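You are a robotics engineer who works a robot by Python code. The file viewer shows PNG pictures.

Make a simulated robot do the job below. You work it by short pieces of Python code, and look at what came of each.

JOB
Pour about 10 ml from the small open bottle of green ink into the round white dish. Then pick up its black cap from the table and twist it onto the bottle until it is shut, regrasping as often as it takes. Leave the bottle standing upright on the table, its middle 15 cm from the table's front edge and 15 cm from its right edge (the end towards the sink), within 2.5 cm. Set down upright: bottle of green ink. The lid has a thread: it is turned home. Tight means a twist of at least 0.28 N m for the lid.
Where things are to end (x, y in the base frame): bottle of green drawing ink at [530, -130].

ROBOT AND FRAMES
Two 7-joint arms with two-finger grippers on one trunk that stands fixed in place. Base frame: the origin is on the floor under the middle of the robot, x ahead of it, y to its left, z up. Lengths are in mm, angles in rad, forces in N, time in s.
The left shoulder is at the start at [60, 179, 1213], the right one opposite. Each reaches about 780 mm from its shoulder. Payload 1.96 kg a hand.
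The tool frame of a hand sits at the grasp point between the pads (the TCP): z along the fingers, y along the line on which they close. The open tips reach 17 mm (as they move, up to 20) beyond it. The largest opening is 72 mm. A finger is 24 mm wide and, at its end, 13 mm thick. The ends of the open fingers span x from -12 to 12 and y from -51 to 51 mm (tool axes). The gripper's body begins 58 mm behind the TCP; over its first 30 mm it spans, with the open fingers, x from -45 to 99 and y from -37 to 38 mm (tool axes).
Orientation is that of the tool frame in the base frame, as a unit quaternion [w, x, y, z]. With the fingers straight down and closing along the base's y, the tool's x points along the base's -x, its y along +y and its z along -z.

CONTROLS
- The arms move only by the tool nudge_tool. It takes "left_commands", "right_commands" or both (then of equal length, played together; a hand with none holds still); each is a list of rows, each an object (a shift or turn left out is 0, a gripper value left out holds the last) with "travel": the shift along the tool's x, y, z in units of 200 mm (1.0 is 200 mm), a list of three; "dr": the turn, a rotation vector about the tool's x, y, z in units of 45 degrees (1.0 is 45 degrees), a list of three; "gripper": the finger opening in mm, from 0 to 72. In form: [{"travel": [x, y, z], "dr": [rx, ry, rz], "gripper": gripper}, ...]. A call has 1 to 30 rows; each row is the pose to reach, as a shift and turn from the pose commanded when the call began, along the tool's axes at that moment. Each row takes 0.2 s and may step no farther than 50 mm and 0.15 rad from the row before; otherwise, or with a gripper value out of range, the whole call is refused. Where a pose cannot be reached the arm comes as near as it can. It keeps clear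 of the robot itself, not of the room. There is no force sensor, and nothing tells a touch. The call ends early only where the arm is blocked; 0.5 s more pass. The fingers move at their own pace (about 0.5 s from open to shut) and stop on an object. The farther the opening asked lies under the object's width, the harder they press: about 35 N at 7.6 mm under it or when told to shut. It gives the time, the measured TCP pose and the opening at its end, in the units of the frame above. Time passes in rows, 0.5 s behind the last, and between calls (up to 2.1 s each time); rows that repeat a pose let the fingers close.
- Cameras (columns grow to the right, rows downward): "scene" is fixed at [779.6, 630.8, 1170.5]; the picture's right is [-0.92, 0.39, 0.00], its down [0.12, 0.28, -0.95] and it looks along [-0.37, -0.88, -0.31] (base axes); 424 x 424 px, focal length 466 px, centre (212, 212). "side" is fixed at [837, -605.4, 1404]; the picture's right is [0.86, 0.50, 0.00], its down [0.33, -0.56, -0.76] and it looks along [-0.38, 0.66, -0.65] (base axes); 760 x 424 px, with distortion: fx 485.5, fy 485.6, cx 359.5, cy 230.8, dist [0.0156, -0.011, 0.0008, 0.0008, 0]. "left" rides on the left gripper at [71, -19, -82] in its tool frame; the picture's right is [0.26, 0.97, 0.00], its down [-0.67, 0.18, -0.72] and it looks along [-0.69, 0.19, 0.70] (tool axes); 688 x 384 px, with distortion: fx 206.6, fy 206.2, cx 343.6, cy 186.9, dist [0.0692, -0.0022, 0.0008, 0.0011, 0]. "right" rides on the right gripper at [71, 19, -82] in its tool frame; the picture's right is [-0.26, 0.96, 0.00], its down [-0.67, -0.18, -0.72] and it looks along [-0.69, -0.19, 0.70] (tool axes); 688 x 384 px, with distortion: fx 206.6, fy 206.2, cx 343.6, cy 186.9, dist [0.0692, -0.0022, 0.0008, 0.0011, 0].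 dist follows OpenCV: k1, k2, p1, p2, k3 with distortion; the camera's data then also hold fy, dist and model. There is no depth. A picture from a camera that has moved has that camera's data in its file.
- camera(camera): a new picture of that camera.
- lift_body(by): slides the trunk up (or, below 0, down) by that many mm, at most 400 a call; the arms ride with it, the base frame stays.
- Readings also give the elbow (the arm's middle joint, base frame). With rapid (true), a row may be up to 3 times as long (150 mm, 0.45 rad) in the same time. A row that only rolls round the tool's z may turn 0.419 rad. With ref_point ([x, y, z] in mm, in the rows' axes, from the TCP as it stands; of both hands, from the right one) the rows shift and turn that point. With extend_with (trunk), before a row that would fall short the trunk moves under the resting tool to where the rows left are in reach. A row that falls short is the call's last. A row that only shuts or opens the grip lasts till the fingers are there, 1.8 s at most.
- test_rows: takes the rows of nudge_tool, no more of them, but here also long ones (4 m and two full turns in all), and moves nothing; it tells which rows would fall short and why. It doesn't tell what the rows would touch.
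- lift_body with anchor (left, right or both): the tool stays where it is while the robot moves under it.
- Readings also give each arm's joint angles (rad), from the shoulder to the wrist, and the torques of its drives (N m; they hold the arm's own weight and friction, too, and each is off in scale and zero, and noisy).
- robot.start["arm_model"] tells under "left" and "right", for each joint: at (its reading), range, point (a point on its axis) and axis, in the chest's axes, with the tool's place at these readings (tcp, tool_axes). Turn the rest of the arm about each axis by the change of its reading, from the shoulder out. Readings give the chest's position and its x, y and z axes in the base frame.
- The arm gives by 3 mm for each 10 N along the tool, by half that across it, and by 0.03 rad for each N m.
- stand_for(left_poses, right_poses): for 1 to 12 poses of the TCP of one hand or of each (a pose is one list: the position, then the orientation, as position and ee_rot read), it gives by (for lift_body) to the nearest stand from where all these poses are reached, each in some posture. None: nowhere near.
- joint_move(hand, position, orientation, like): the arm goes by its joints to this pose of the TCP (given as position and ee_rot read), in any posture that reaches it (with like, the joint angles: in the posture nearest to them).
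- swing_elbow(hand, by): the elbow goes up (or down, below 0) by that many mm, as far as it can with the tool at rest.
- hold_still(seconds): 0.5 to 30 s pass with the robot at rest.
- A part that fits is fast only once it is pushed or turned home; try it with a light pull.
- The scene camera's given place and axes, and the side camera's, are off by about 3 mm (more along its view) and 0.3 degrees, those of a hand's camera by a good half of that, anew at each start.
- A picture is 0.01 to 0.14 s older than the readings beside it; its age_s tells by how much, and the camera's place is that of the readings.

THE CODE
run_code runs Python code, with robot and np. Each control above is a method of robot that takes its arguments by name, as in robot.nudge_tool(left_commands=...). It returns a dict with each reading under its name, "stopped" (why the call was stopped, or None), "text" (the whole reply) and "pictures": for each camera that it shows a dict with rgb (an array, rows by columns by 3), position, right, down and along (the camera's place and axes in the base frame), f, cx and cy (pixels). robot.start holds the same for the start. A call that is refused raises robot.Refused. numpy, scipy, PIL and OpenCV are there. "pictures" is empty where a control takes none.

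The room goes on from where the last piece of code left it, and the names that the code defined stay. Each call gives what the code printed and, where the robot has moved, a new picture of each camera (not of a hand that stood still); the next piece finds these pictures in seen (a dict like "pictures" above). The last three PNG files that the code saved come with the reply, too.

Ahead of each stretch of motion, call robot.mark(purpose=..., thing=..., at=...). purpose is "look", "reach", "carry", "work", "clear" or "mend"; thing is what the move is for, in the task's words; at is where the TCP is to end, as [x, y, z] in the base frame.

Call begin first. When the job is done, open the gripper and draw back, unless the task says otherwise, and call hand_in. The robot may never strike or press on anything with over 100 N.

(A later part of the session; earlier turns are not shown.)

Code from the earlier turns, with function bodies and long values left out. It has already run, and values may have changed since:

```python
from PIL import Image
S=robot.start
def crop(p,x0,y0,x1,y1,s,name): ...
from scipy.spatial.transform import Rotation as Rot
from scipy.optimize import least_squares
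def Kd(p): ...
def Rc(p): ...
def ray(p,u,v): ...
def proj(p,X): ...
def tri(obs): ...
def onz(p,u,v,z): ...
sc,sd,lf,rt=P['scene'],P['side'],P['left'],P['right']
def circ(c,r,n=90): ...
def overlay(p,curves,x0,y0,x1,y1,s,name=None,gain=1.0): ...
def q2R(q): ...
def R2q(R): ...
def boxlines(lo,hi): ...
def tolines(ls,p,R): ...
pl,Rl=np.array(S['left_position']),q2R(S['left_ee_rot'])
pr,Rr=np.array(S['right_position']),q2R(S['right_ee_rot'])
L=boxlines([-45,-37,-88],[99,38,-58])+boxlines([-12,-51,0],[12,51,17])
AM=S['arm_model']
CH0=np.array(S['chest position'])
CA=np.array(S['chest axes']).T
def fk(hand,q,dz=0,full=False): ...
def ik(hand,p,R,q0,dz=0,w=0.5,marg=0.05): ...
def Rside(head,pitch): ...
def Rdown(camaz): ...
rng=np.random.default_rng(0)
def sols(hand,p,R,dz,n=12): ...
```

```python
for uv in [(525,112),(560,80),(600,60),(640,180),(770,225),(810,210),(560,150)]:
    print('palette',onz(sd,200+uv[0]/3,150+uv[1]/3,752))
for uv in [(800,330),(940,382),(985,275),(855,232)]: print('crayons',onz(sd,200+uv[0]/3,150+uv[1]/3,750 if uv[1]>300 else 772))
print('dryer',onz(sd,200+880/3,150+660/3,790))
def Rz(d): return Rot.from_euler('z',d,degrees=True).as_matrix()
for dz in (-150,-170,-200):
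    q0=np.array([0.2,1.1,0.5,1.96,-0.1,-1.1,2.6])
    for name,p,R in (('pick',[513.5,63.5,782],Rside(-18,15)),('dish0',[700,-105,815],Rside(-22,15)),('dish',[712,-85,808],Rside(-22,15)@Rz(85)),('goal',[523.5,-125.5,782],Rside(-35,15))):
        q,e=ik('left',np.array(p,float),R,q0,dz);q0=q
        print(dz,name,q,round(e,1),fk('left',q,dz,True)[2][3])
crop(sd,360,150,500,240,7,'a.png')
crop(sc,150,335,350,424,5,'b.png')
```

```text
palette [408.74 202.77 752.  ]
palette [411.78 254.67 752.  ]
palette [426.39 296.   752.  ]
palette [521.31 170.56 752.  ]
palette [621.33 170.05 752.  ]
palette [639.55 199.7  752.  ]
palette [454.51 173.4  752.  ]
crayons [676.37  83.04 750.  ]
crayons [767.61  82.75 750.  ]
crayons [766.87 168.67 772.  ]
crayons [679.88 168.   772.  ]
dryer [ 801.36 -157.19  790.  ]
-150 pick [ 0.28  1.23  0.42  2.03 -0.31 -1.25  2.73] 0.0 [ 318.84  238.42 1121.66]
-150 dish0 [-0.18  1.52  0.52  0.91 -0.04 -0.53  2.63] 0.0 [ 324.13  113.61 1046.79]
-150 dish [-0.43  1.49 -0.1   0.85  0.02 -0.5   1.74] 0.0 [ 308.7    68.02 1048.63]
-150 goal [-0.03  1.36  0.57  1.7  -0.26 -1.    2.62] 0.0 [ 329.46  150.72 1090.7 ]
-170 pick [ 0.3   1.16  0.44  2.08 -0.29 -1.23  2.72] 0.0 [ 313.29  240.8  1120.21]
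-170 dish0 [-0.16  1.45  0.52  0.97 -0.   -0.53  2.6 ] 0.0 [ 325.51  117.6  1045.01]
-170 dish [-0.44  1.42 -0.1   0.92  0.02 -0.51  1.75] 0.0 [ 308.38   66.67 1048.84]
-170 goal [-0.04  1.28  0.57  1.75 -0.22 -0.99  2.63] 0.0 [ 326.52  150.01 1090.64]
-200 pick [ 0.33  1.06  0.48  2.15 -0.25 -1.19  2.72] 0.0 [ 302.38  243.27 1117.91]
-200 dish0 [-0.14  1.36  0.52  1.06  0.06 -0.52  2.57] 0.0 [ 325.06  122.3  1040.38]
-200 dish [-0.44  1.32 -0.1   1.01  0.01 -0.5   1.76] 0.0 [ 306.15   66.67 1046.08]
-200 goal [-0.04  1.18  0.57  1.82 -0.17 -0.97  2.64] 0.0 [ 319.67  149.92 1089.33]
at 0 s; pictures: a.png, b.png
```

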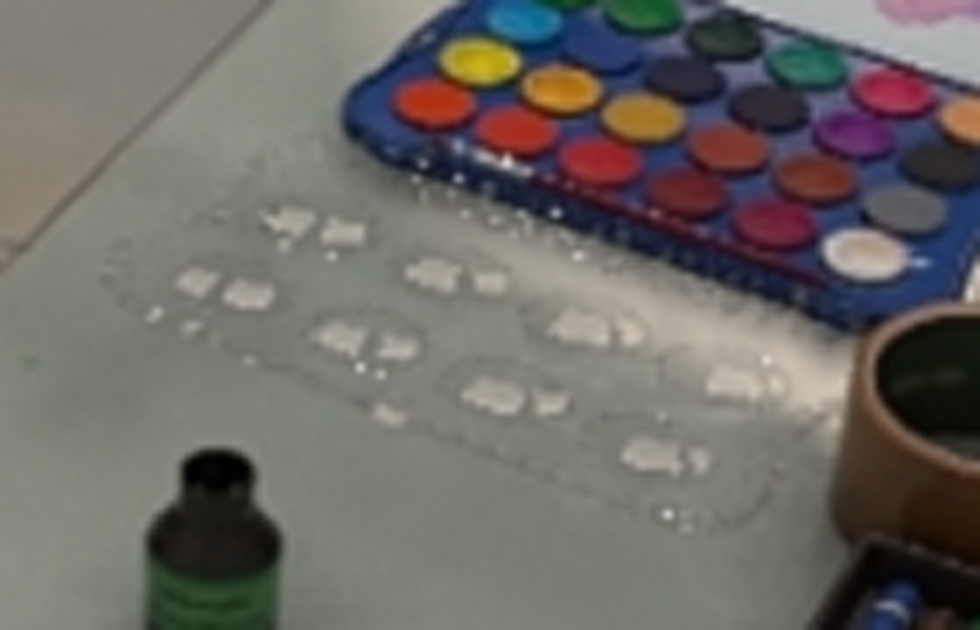

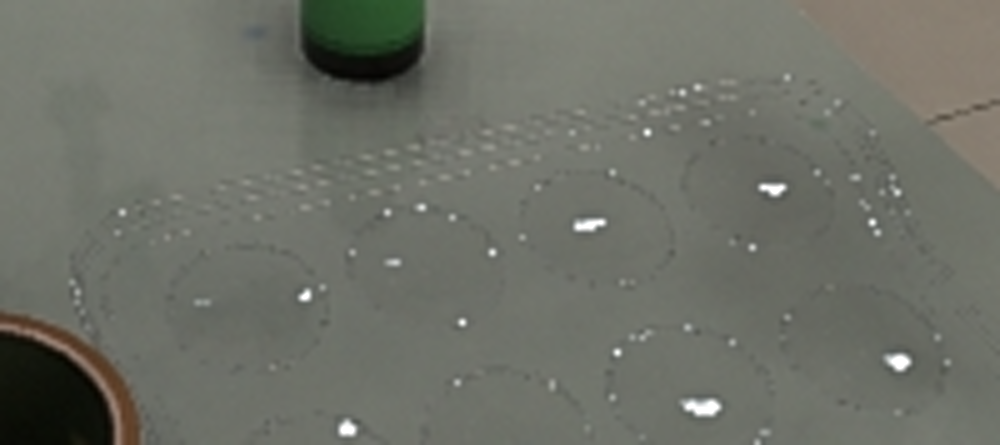

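```python
from scipy.spatial.transform import Slerp
cmd={'left':(pl.copy(),Rl.copy()),'right':(pr.copy(),Rr.copy())}
last=S
def meas(h,r=None):
    r=r or last; return np.array(r[h+'_position'],float),q2R(r[h+'_ee_rot'])
def rows(h,poses,grips=None,base=None):
    p0,R0=base or cmd[h]; out=[]
    for i,(p,R) in enumerate(poses):
        d={'travel':(R0.T@(np.array(p)-p0)/200).tolist(),'dr':(Rot.from_matrix(R0.T@R).as_rotvec()/(np.pi/4)).tolist()}
        if grips is not None:
            g=grips if np.isscalar(grips) else grips[i]
            if g is not None: d['gripper']=float(g)
        out.append(d)
    return out
def steps(h,poses):
    ps=[cmd[h]]+list(poses)
    return max(np.linalg.norm(np.array(b[0])-a[0]) for a,b in zip(ps,ps[1:])),max(Rot.from_matrix(a[1].T@b[1]).magnitude() for a,b in zip(ps,ps[1:]))
def report(r):
    print('t',r['time'],'stopped',r['stopped'],'chest z',r['chest position'][2])
    for h in ('left','right'):
        p,R=meas(h,r)
        print(h,p,'err',p-cmd[h][0],np.degrees(Rot.from_matrix(R@cmd[h][1].T).as_rotvec()),'grip',r[h+'_grip_width'],'\n   q',np.array(r[h+'_joint angles']),'tau',np.array(r[h+'_joint torques']))
def go(left=None,right=None,gl=None,gr=None,test=False,quiet=False,**kw):
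    global last
    a={}
    if left is not None: a['left_commands']=rows('left',left,gl)
    if right is not None: a['right_commands']=rows('right',right,gr)
    if test:
        r=robot.test_rows(**a);print(r['text']);return r
    r=robot.nudge_tool(**a,**kw);last=r
    if left is not None: cmd['left']=(np.array(left[-1][0],float),left[-1][1])
    if right is not None: cmd['right']=(np.array(right[-1][0],float),right[-1][1])
    if not quiet: report(r)
    if r['stopped'] or 'short' in r['text']: print(r['text'])
    return r
def ease(n,ramp=0.25):
    t=(np.arange(n)+0.5)/n; v=np.minimum(1,np.minimum(t,1-t)/ramp); return np.cumsum(v)/v.sum()
robot.mark(purpose='reach',thing='bottle of green ink',at=[513,63,838])
last=robot.lift_body(by=-180)
print(last['text'])
for h in cmd: cmd[h]=meas(h)
PITCH=15;HEAD=-18
Rg=Rside(HEAD,PITCH)
B0=np.array([520.8,61.0,750.])
hd=lambda h:np.array([np.cos(np.radians(h)),np.sin(np.radians(h)),0])
pg=B0-hd(HEAD)*8*np.cos(np.radians(PITCH))+[0,0,32]
pre=pg+[0,0,56]
p0=cmd['left'][0]
path=[(p0+(pre-p0)*np.array([s,s,s**2]),Rside(HEAD*s,90+(PITCH-90)*s**1.3)@Rz(180*(1-s))) for s in ease(30,0.13)]
print(steps('left',path))
go(left=path,test=True);
```

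```text
time: 2.8
left_position: [483.1, 149.2, 913.2]
left_ee_rot: [-0.001, 0.0, 1.0, 0.001]
left_grip_width: 72.0
left_joint angles: [-0.082, 0.454, -0.019, 1.754, 0.01, 0.935, 0.058]
left_joint torques: [-0.19, -11.03, 0.08, -5.88, 0.0, -0.06, -0.03]
left_elbow: [204.9, 164.7, 1259.0]
right_position: [496.0, -287.7, 856.7]
right_ee_rot: [-0.001, 0.0, 1.0, 0.001]
right_grip_width: 72.0
right_joint angles: [0.188, 0.648, -0.072, 1.644, 0.059, 0.85, -0.284]
right_joint torques: [0.34, -18.7, -0.28, -7.31, 0.08, 0.14, -0.05]
right_elbow: [248.1, -217.8, 1225.2]
trunk travel left (down, up): [-578.0, 412.0]
chest position: [1.5, 0.1, 1033.1]
chest axes: [[1.0, 0.0, -0.0022], [0.0, 1.0, 0.0004], [0.0022, -0.0004, 1.0]]
(np.float64(6.259893775169602), 0.13200309371116725)
every row is in reach
at 3 s; pictures: scene, right, left, side
```

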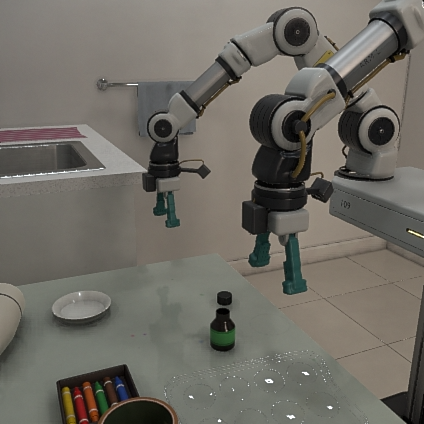

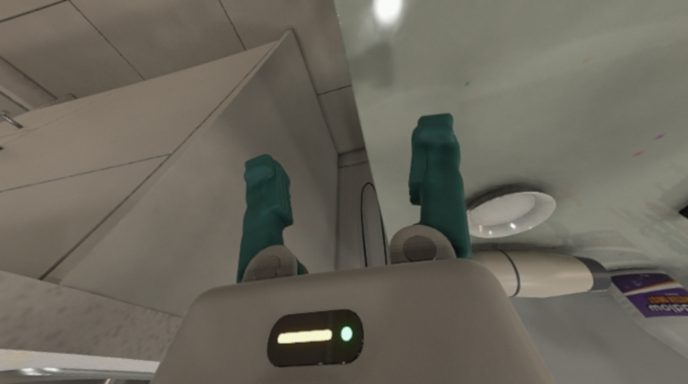

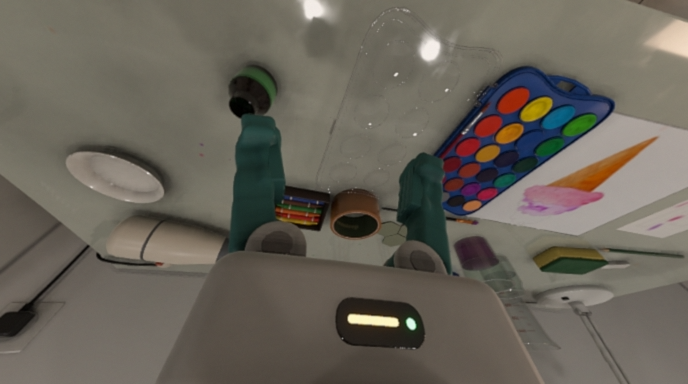

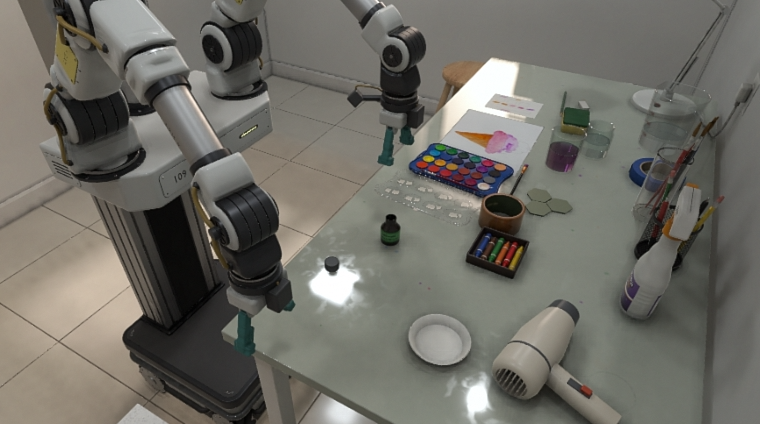

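```python
from scipy.spatial import cKDTree
def boxpts(lo,hi,d=4):
    g=[np.linspace(a,b,max(2,int((b-a)/d)+1)) for a,b in zip(lo,hi)]
    X=np.array(np.meshgrid(*g,indexing='ij')).reshape(3,-1).T
    return X[np.any((X==np.array(lo))|(X==np.array(hi)),axis=1)]
def cylpts(r,z0,z1,d=4):
    return np.vstack([circ([0,0,z],r,int(6.28*r/d)) for z in np.linspace(z0,z1,int((z1-z0)/d)+2)])
def handpts(h,w):
    s=1 if h=='right' else -1
    parts=[boxpts([-22,-38,-88],[22,38,-58]),boxpts([-45,-20,-91],[-22,20,-58]),cylpts(37,-120,-88),cylpts(46,-228,-120)]
    cam=boxpts([-18,-13,-24],[18,13,2],3)
    cr=np.array([[-0.26*s,0.96,0],[-0.67,-0.18*s,-0.72],[-0.69,-0.19*s,0.70]])
    parts.append(cam@cr+[71,19*s,-82])
    for sg in (1,-1):
        f=np.vstack([boxpts([-12,w/2,0],[12,w/2+14,19],3),boxpts([-8,w/2-2,-58],[8,w/2+14,0],3)])
        f[:,1]+=(f[:,2]<0)*(-f[:,2]/48)*(16-w/2); f[:,1]*=sg; parts.append(f)
    return np.vstack(parts)
def bottlepts():
    return np.vstack([cylpts(19,0,36,2),cylpts(15,41,42,2),cylpts(10.5,47,60,2)])
HP=handpts('left',72);print(HP.max(0),HP.min(0))
T=cKDTree(bottlepts()+B0)
for p,R in path[::3]+[path[-1],(pg,Rg)]:
    W=HP@R.T+p;print(p,round(W[:,2].min(),1),round(T.query(W)[0].min(),1))
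G=np.array([530,-130,750.]);HG=-35
pG=G-hd(HG)*7.7+[0,0,32];RG=Rside(HG,15)
TL=cKDTree(handpts('left',38)@RG.T+pG)
for az in range(0,-200,-15):
    print(az,round(TL.query(handpts('right',36)@Rdown(az).T+G+[0,0,70])[0].min(),1),end='; ')
print()
Lp=[path[i] for i in (6,12,18,24,29)]+[(pg,Rg),(np.array([700,-105,815.]),Rside(-22,15)),(np.array([712,-85,808.]),Rside(-22,15)@Rz(90)),(np.array([660,0,830.]),Rside(-22,15))]
Rp=[cmd['right']]*len(Lp)
for l,r in [(Lp[-1],([480,-150,850],Rdown(-100))),(Lp[-1],([461,-63,830],Rdown(-10))),(Lp[-1],([461,-63,773],Rdown(-10))),(Lp[-1],([500,-150,860],Rdown(-10)))]:
    Lp.append(l);Rp.append(r)
go(left=Lp,right=Rp,test=True);
```

```text
[100.95  50.    19.  ] [ -45.95  -50.   -228.  ]
[483.25 148.78 913.2 ] 894.2 91.2
[485.49 142.46 912.74] 892.6 89.0
[488.97 132.59 910.38] 885.7 85.9
[492.46 122.73 906.05] 874.4 86.3
[495.95 112.87 899.72] 861.1 84.8
[499.44 103.01 891.41] 847.4 61.8
[502.93  93.14 881.11] 833.2 42.2
[506.41  83.28 868.83] 823.6 24.1
[509.9   73.42 854.55] 820.0 18.3
[512.85  65.07 840.93] 813.6 26.5
[513.45  63.39 838.  ] 809.5 28.6
[513.45  63.39 782.  ] 753.5 15.0
0 5.1; -15 6.1; -30 7.4; -45 7.4; -60 6.2; -75 5.0; -90 5.1; -105 5.2; -120 4.4; -135 4.8; -150 5.2; -165 4.8; -180 5.1; -195 1.0; 
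every row is in reach
at 3 s; pictures: scene, side
```

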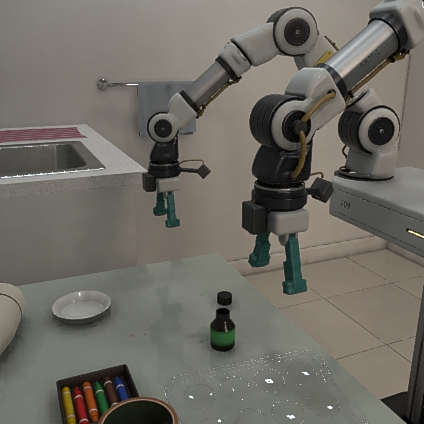

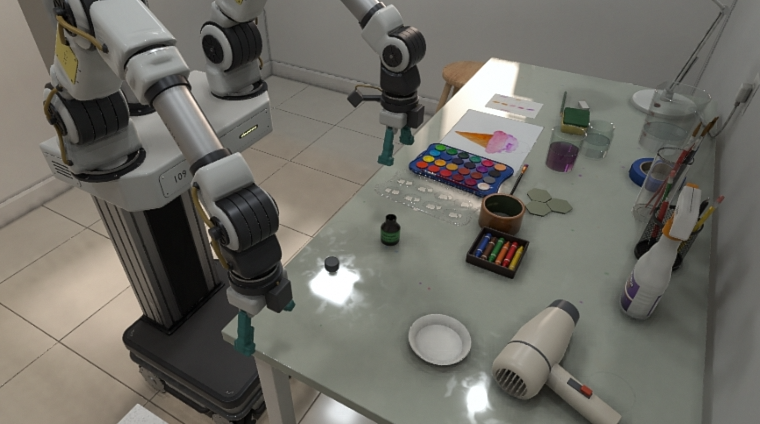

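```python
Lp=[path[i] for i in (6,12,18,24,29)]+[(pG+[0,0,50],RG),(pG,RG)]
Rp=[cmd['right']]*len(Lp)
for r in [([540,-260,870],Rdown(-100)),([545,-180,860],Rdown(-10)),([530,-130,845],Rdown(-10)),([530,-130,820],Rdown(-10)),([530,-130,820],Rdown(-50)),([530,-130,820],Rdown(-90)),([530,-130,820],Rdown(-130)),([530,-130,820],Rdown(-150)),([530,-130,820],Rdown(-170))]:
    Lp.append(Lp[-1]);Rp.append(r)
go(left=Lp,right=Rp,test=True);
```

```text
every row is in reach
at 3 s; pictures: scene, side
```

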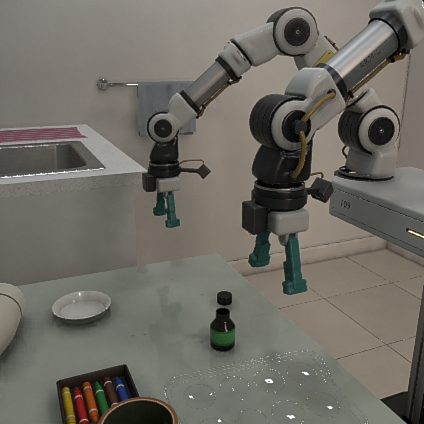

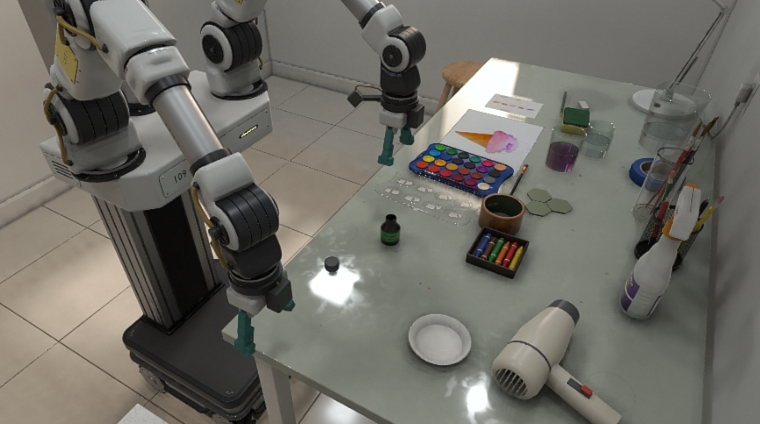

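```python
pre=pg+[0,0,60]
path=[(p0+(pre-p0)*np.array([s,s,s**3]),Rside(HEAD*s,90+(PITCH-90)*s**1.3)@Rz(180*(1-s))) for s in ease(30,0.13)]
robot.mark(purpose='reach',thing='bottle of green ink',at=pg.tolist())
r=go(left=path)
```

```text
t 9.9 stopped None chest z 1032.6
left [511.3  65.  842.8] err [-2.15  1.61  0.8 ] [ 0.01  0.14 -0.14] grip 72.0 
   q [ 0.7   1.13  0.84  2.25 -0.25 -1.06  2.38] tau [-0.08 -9.85  5.36 -1.23 -0.7  -0.78 -0.02]
right [ 495.9 -287.5  856.3] err [-0.1  0.2 -0.4] [0. 0. 0.] grip 72.0 
   q [ 0.19  0.65 -0.07  1.64  0.06  0.85 -0.28] tau [  0.47 -19.35  -0.5   -6.7    0.05   0.18  -0.03]
at 10 s; pictures: scene, left, side
```

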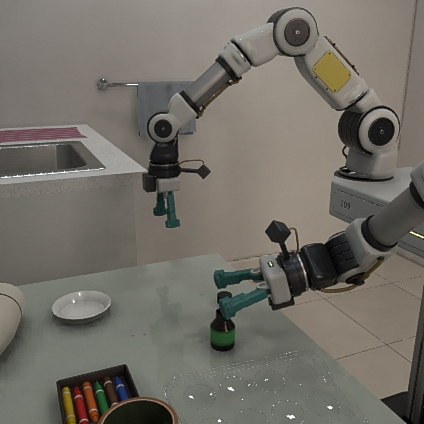

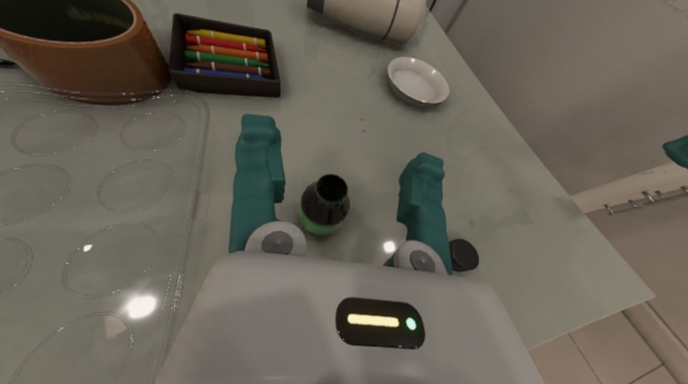

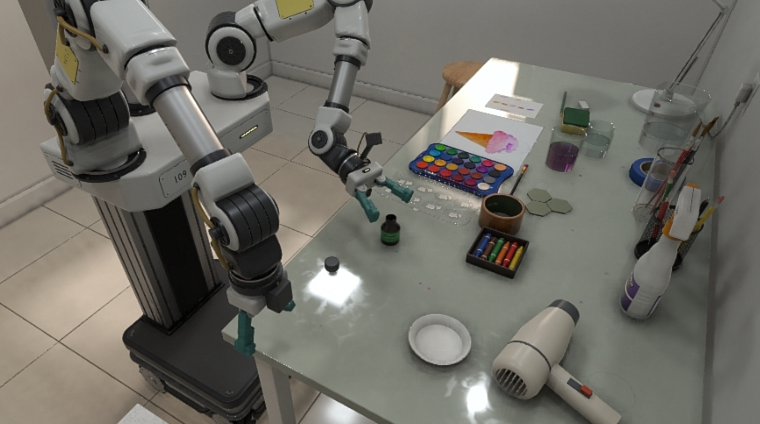

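```python
def avg(cam,n=8):
    ps=[robot.camera(camera=cam)['pictures'][cam] for i in range(n)]
    p=dict(ps[-1]);p['rgb']=np.mean([a['rgb'].astype(float) for a in ps],0);return p
l1=avg('left',12)
print(l1['position'],l1['right'],l1['down'],l1['along'])
pm,Rm=meas('left');print('cam in tool',Rm.T@(np.array(l1['position'])-pm),Rc(l1)@Rm)
bx,by=B0[:2]
C=[circ([bx,by,750],19),circ([bx,by,786],19),circ([bx,by,798],10.5),circ([bx,by,810],10.5)]
overlay(l1,C,285,165,365,245,11,'a.png',1.6)
overlay(l1,[],305,168,355,208,20,'b.png',3.0);
```

```text
[460.9 102.2 932.2] [-0.24 -0.94  0.25] [-0.88  0.1  -0.46] [ 0.41 -0.33 -0.85]
cam in tool [ 70.77 -19.61 -80.77] [[ 0.26  0.97  0.  ]
 [-0.67  0.18 -0.72]
 [-0.69  0.19  0.7 ]]
at 10 s; pictures: a.png, b.png
```

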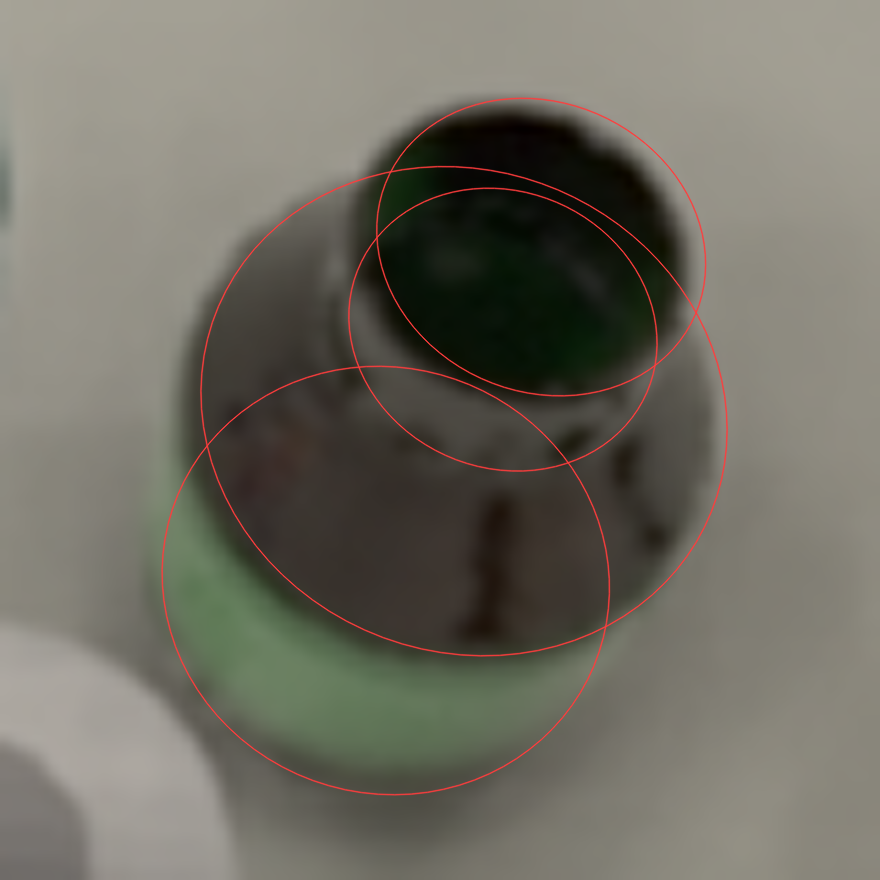

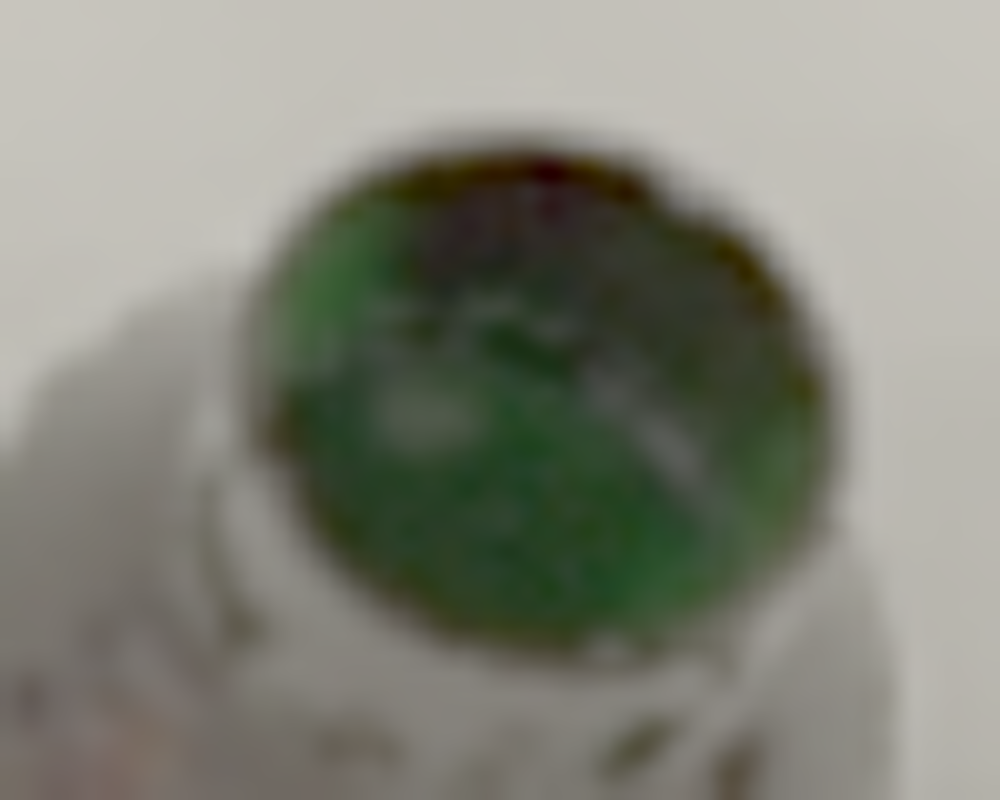

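```python
pg=pg+hd(HEAD)*1.0
p0=cmd['left'][0]
e=ease(8,0.35)
path=[(p0+(pg-p0)*s,Rg) for s in e]+[(pg,Rg)]*3
g=[66,60,56,56,56,56,56,56,56,28,28]
r=go(left=path,gl=g)
```

```text
t 13.1 stopped None chest z 1032.6
left [513.8  64.5 782.6] err [-0.6   1.42  0.6 ] [-0.17  0.01 -0.12] grip 36.4 
   q [ 0.64  1.33  0.73  2.12 -0.38 -1.11  2.39] tau [ -0.05 -10.39   5.4   -0.42  -0.7   -0.89  -0.04]
right [ 496.  -287.6  856.2] err [ 0.   0.1 -0.5] [0. 0. 0.] grip 72.0 
   q [ 0.19  0.65 -0.07  1.64  0.06  0.85 -0.28] tau [  0.24 -19.69  -0.26  -6.77   0.03   0.19  -0.02]
at 13 s; pictures: scene, left, side
```

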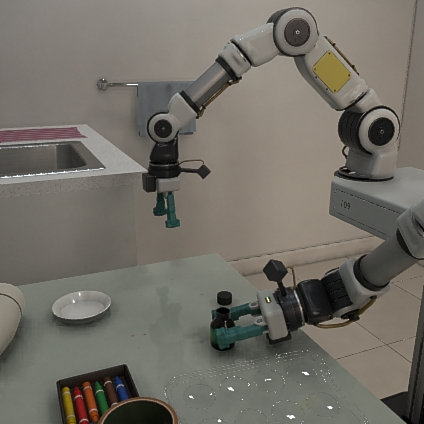

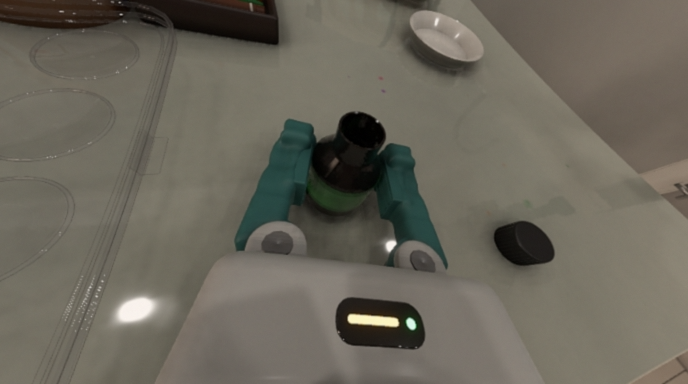

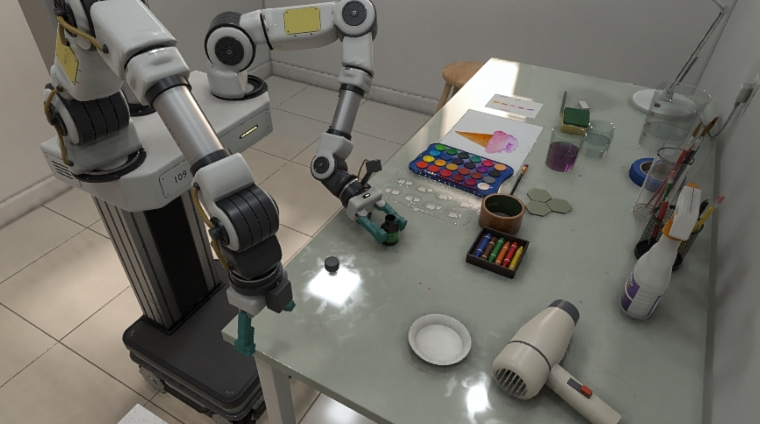

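```python
l2=avg('left',12); s2=avg('scene',12); d2=avg('side',12)
pm,Rm=meas('left');print('cam in tool',Rm.T@(np.array(l2['position'])-pm))
bx,by=521.3,62.2
C=[circ([bx,by,750],19),circ([bx,by,786],19),circ([bx,by,798],10.5),circ([bx,by,810],10.5)]
overlay(l2,C,275,100,425,225,7,'a.png',1.8)
overlay(l2,[],275,100,425,225,7,'b.png',1.8)
overlay(s2,[],195,250,335,365,7,'c.png',1.6);
```

```text
cam in tool [ 72.25 -20.24 -81.57]
at 13 s; pictures: a.png, b.png, c.png
```

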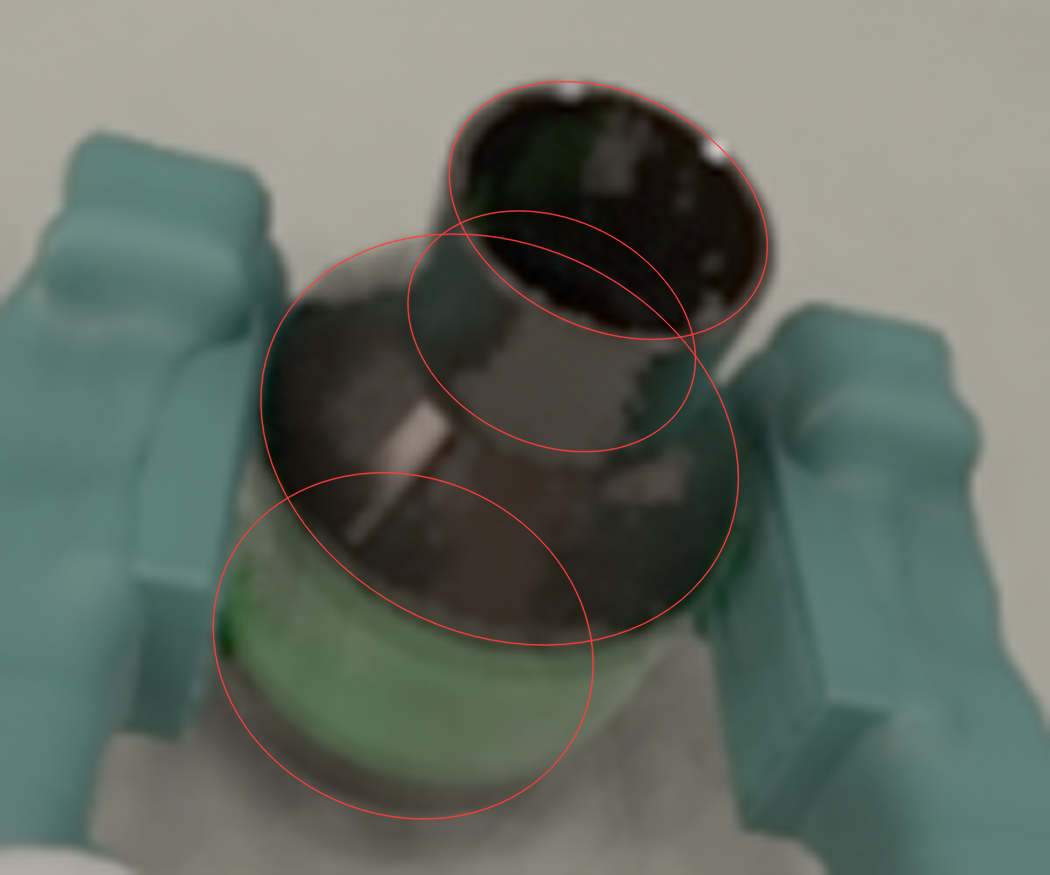

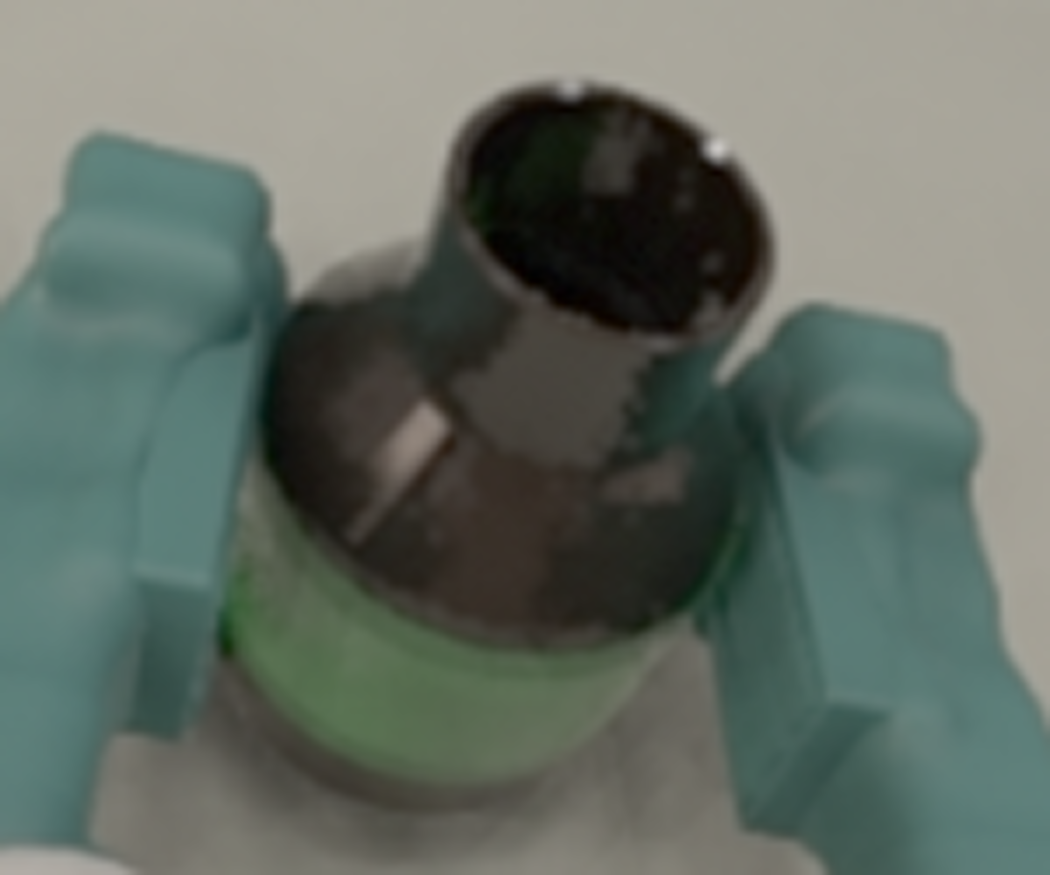

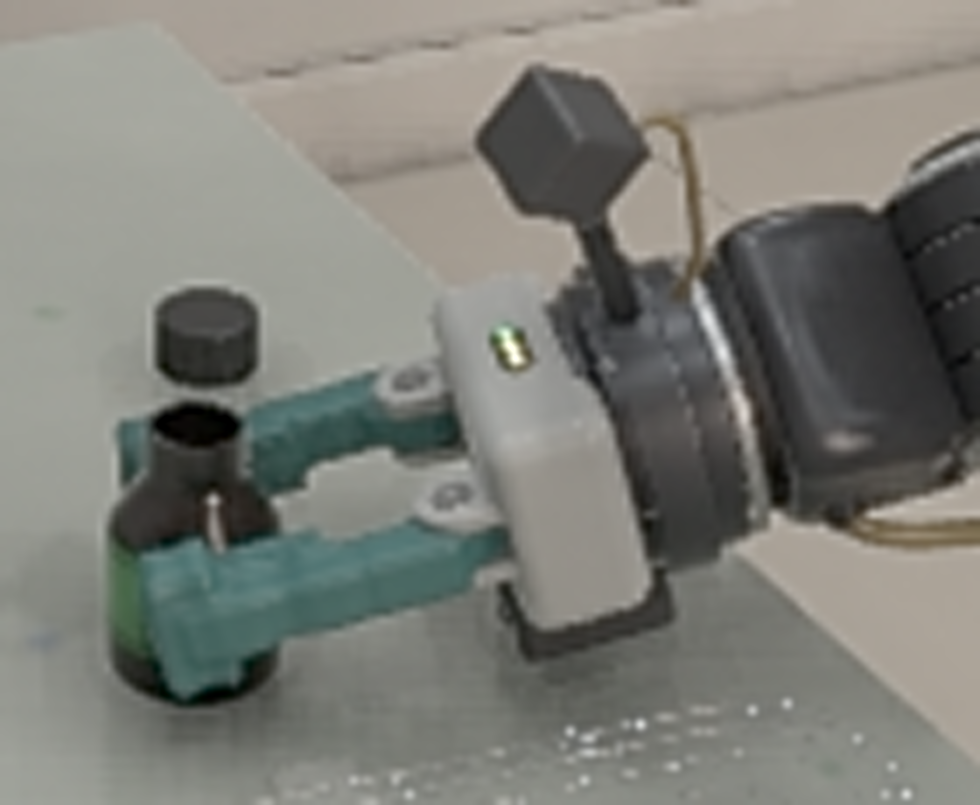

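```python
CAMT={'left':np.array([71,-19,-82.]),'right':np.array([71,19,-82.])}
CAMR={'left':Rc(l2)@meas('left')[1],'right':Rc(rt)@Rr}
def handcam(h,pic,p,R):
    d=dict(pic);d['position']=p+R@CAMT[h];M=CAMR[h]@R.T;d['right'],d['down'],d['along']=M;return d
ptrue=np.array([513.6,64.6,782.6]);Rtrue=meas('left')[1]
l2n=handcam('left',l2,ptrue,Rtrue)
F=lambda L:(np.array(L,float)/7+[275,100]-0.5)
pts={'mo':F([(570,79),(500,93),(450,160),(660,101),(730,155),(774,250),(750,310),(520,305),(650,345)]),
'mi':F([(466,180),(500,260),(540,293),(600,321),(660,333),(715,322),(762,250),(570,95)]),
'nb':F([(450,400),(480,440),(540,463),(590,465),(640,445)]),
'sh':F([(265,440),(300,520),(380,590),(460,635),(540,650),(620,640),(690,610),(320,270),(370,243)]),
'ba':F([(225,680),(290,757),(370,798),(440,808),(510,795)])}
def cres(pic,uv,c,r): return [np.linalg.norm(onz(pic,u,v,c[2])[:2]-c[:2])-r for u,v in uv]
def f(x):
    bx,by,R,ro,ri,zs,zn,zt=x
    return np.r_[cres(l2n,pts['mo'],np.array([bx,by,zt]),ro),cres(l2n,pts['mi'],np.array([bx,by,zt]),ri),cres(l2n,pts['nb'],np.array([bx,by,zn]),ro),cres(l2n,pts['sh'],np.array([bx,by,zs]),R),cres(l2n,pts['ba'],np.array([bx,by,750.5]),R-0.3)]
o=least_squares(f,[521,62,19,10.5,9.5,786,797,810]);print(o.x,np.abs(o.fun).max())
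print('axis point in tool',Rtrue.T@(np.array([o.x[0],o.x[1],780.5])-ptrue))
def vox(R,ri,zb,zs,zn,zt,d=0.4):
    g=np.arange(-R+d/2,R,d);z=np.arange(zb+d/2,zt,d)
    X,Z=np.meshgrid(g,z);rr=np.interp(Z,[zs,zn],[R,ri]);w=2*np.sqrt(np.maximum(0,rr**2-X**2))*d*d/1000
    return X,Z,w,ri,zt
def kept(V,th,head=0):
    X,Z,w,ri,zt=V;t=np.radians(th)
    h=(Z-zt)*np.cos(t)-(X-ri)*np.sin(t)
    return (w*np.clip((head-h)/0.4+0.5,0,1)).sum()
ths=np.arange(35,101,5);print(ths)
for gm in [(17.8,9.5,2,36,46.5,60),(17.8,9.5,4,36,46.5,60),(17,9.5,3,36,46.5,60),(18.3,9.7,1.2,36,46.5,60)]:
    V=vox(*gm);print(gm,round(V[2].sum(),1),'\n',np.array([kept(V,t) for t in ths]),'\n',np.array([kept(V,t,1.5) for t in ths]))
```

```text
[520.97  60.69  19.8   10.98   9.86 784.31 794.88 807.92] 0.6173641999466213
axis point in tool [0.09 1.42 8.48]
[ 35  40  45  50  55  60  65  70  75  80  85  90  95 100]
(17.8, 9.5, 2, 36, 46.5, 60) 44.0 
 [42.13 41.7  40.8  39.38 37.44 34.76 30.96 26.03 20.86 15.8  11.02  6.7   3.08  0.75] 
 [42.63 42.3  41.71 40.56 38.89 36.55 33.21 28.54 23.4  18.25 13.32  8.74  4.72  1.68]
(17.8, 9.5, 4, 36, 46.5, 60) 42.0 
 [40.14 39.7  38.81 37.39 35.44 32.77 28.98 24.29 19.47 14.77 10.34  6.35  2.99  0.75] 
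 [40.64 40.3  39.72 38.57 36.9  34.56 31.22 26.71 21.89 17.11 12.54  8.3   4.56  1.68]
(17, 9.5, 3, 36, 46.5, 60) 39.7 
 [37.86 37.44 36.62 35.37 33.62 31.2  27.77 23.25 18.49 13.82  9.43  5.5   2.29  0.44] 
 [38.36 38.02 37.5  36.47 34.97 32.87 29.86 25.6  20.86 16.12 11.58  7.39  3.76  1.16]
(18.3, 9.7, 1.2, 36, 46.5, 60) 47.3 
 [45.25 44.75 43.72 42.17 40.05 37.14 33.02 27.76 22.28 16.92 11.87  7.28  3.42  0.88] 
 [45.77 45.41 44.7  43.43 41.6  39.04 35.4  30.38 24.92 19.48 14.27  9.42  5.15  1.89]
at 13 s; pictures: none, as the robot has not moved
```

```python
r0=avg('right',12)
bx,by=o.x[:2]
l1n=handcam('left',l1,ptrue+[0,0,60]-hd(HEAD)*1.0,Rtrue)
def ov2(p,curves,x0,y0,x1,y1,s,name=None,gain=1.0,mul=1.0):
    q=dict(p);q['rgb']=np.clip(p['rgb']*mul,0,255)
    if p.get('dist') is not None: q['cx']=p['cx']+0.5;q['cy']=p['cy']+0.5
    return overlay(q,curves,x0,y0,x1,y1,s,name,gain)
C=[circ([bx,by,807.9],9.9),circ([bx,by,794.9],9.9)]+[circ([bx,by,z],18.6) for z in (770,777,784)]
a=ov2(l1n,C,310,168,355,208,14,None,1.3,6);b=ov2(l1n,[],310,168,355,208,14,None,1.3,6)
Image.fromarray(np.hstack([a,b])).save('a.png')
a=ov2(l2n,C,332,105,392,155,11,None,1.3,6);b=ov2(l2n,[],332,105,392,155,11,None,1.3,6)
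Image.fromarray(np.hstack([a,b])).save('b.png')
D=[circ([706,-125.5,765],50),circ([706,-125.5,751.5],37.5)]
a=ov2(l2n,D,400,0,490,75,7);b=ov2(r0,D,460,180,565,255,7)
Image.fromarray(np.hstack([a,b])).save('c.png')
```

```text
at 13 s; pictures: a.png, b.png, c.png
```

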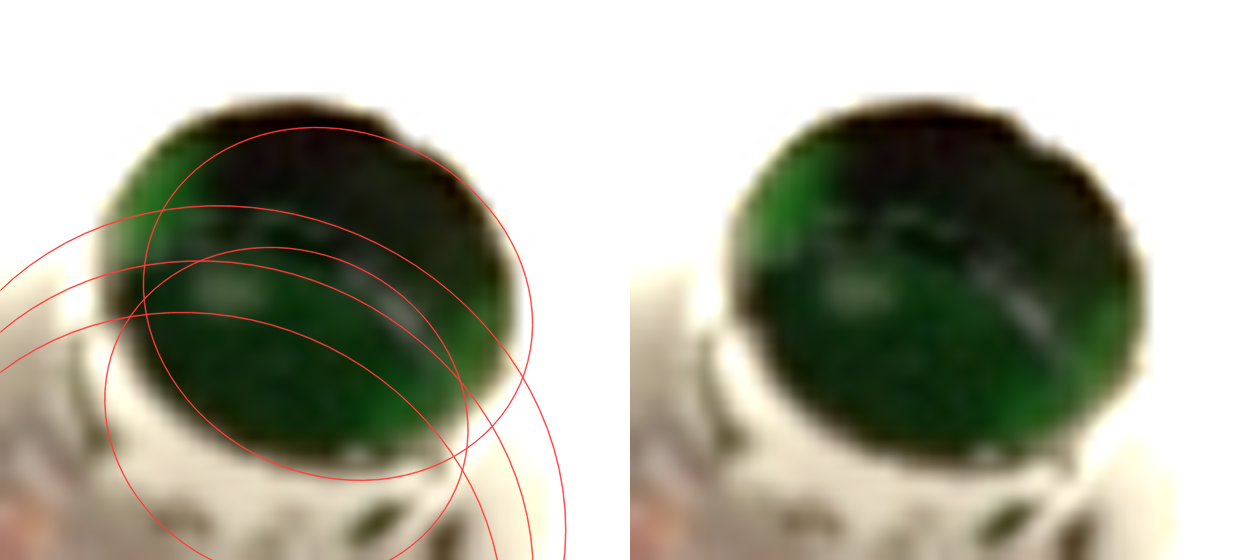

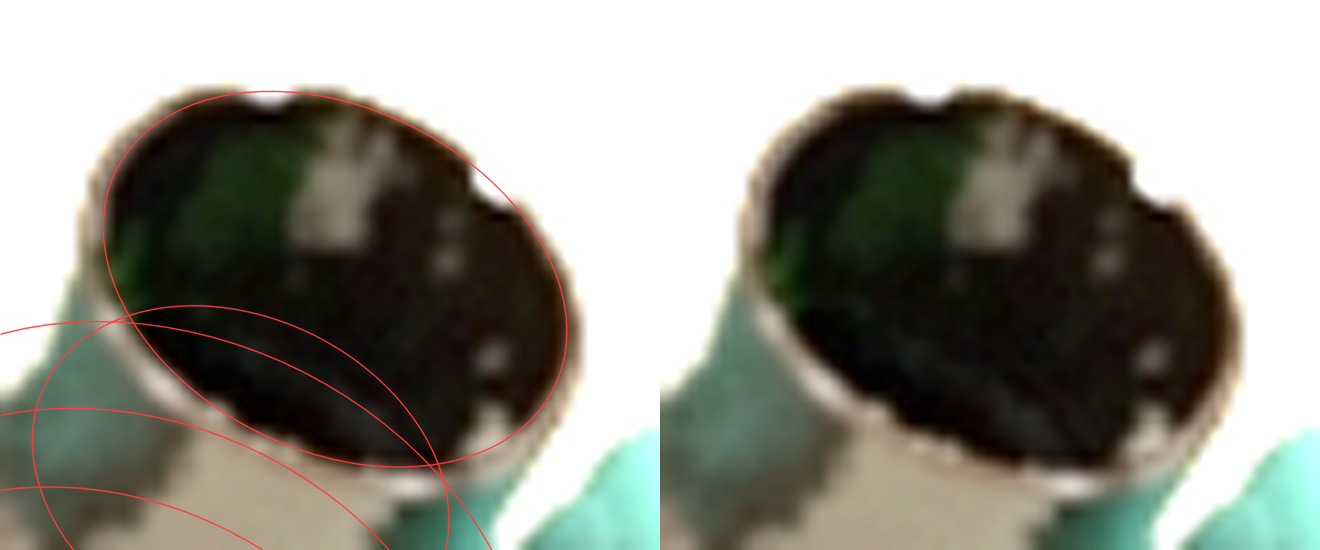

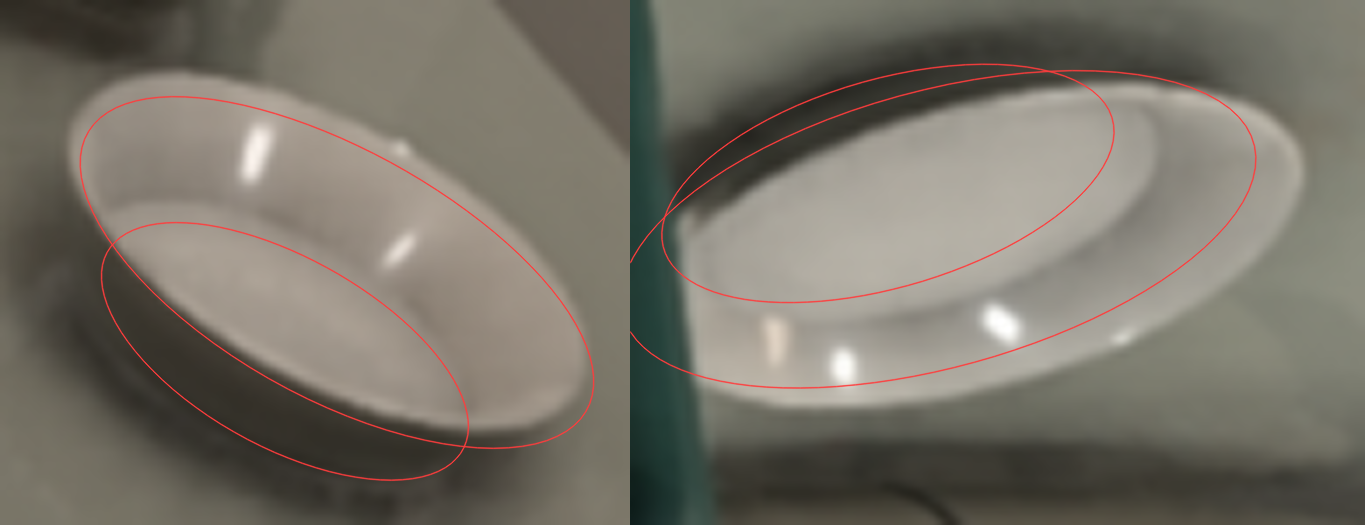

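```python
ov2(l1,[],340,40,680,320,4,'a.png',1.2)
ov2(l2,[],340,0,680,280,4,'b.png',1.2)
ov2(r0,[],330,0,688,260,4,'c.png',1.2);
```

```text
at 13 s; pictures: a.png, b.png, c.png
```

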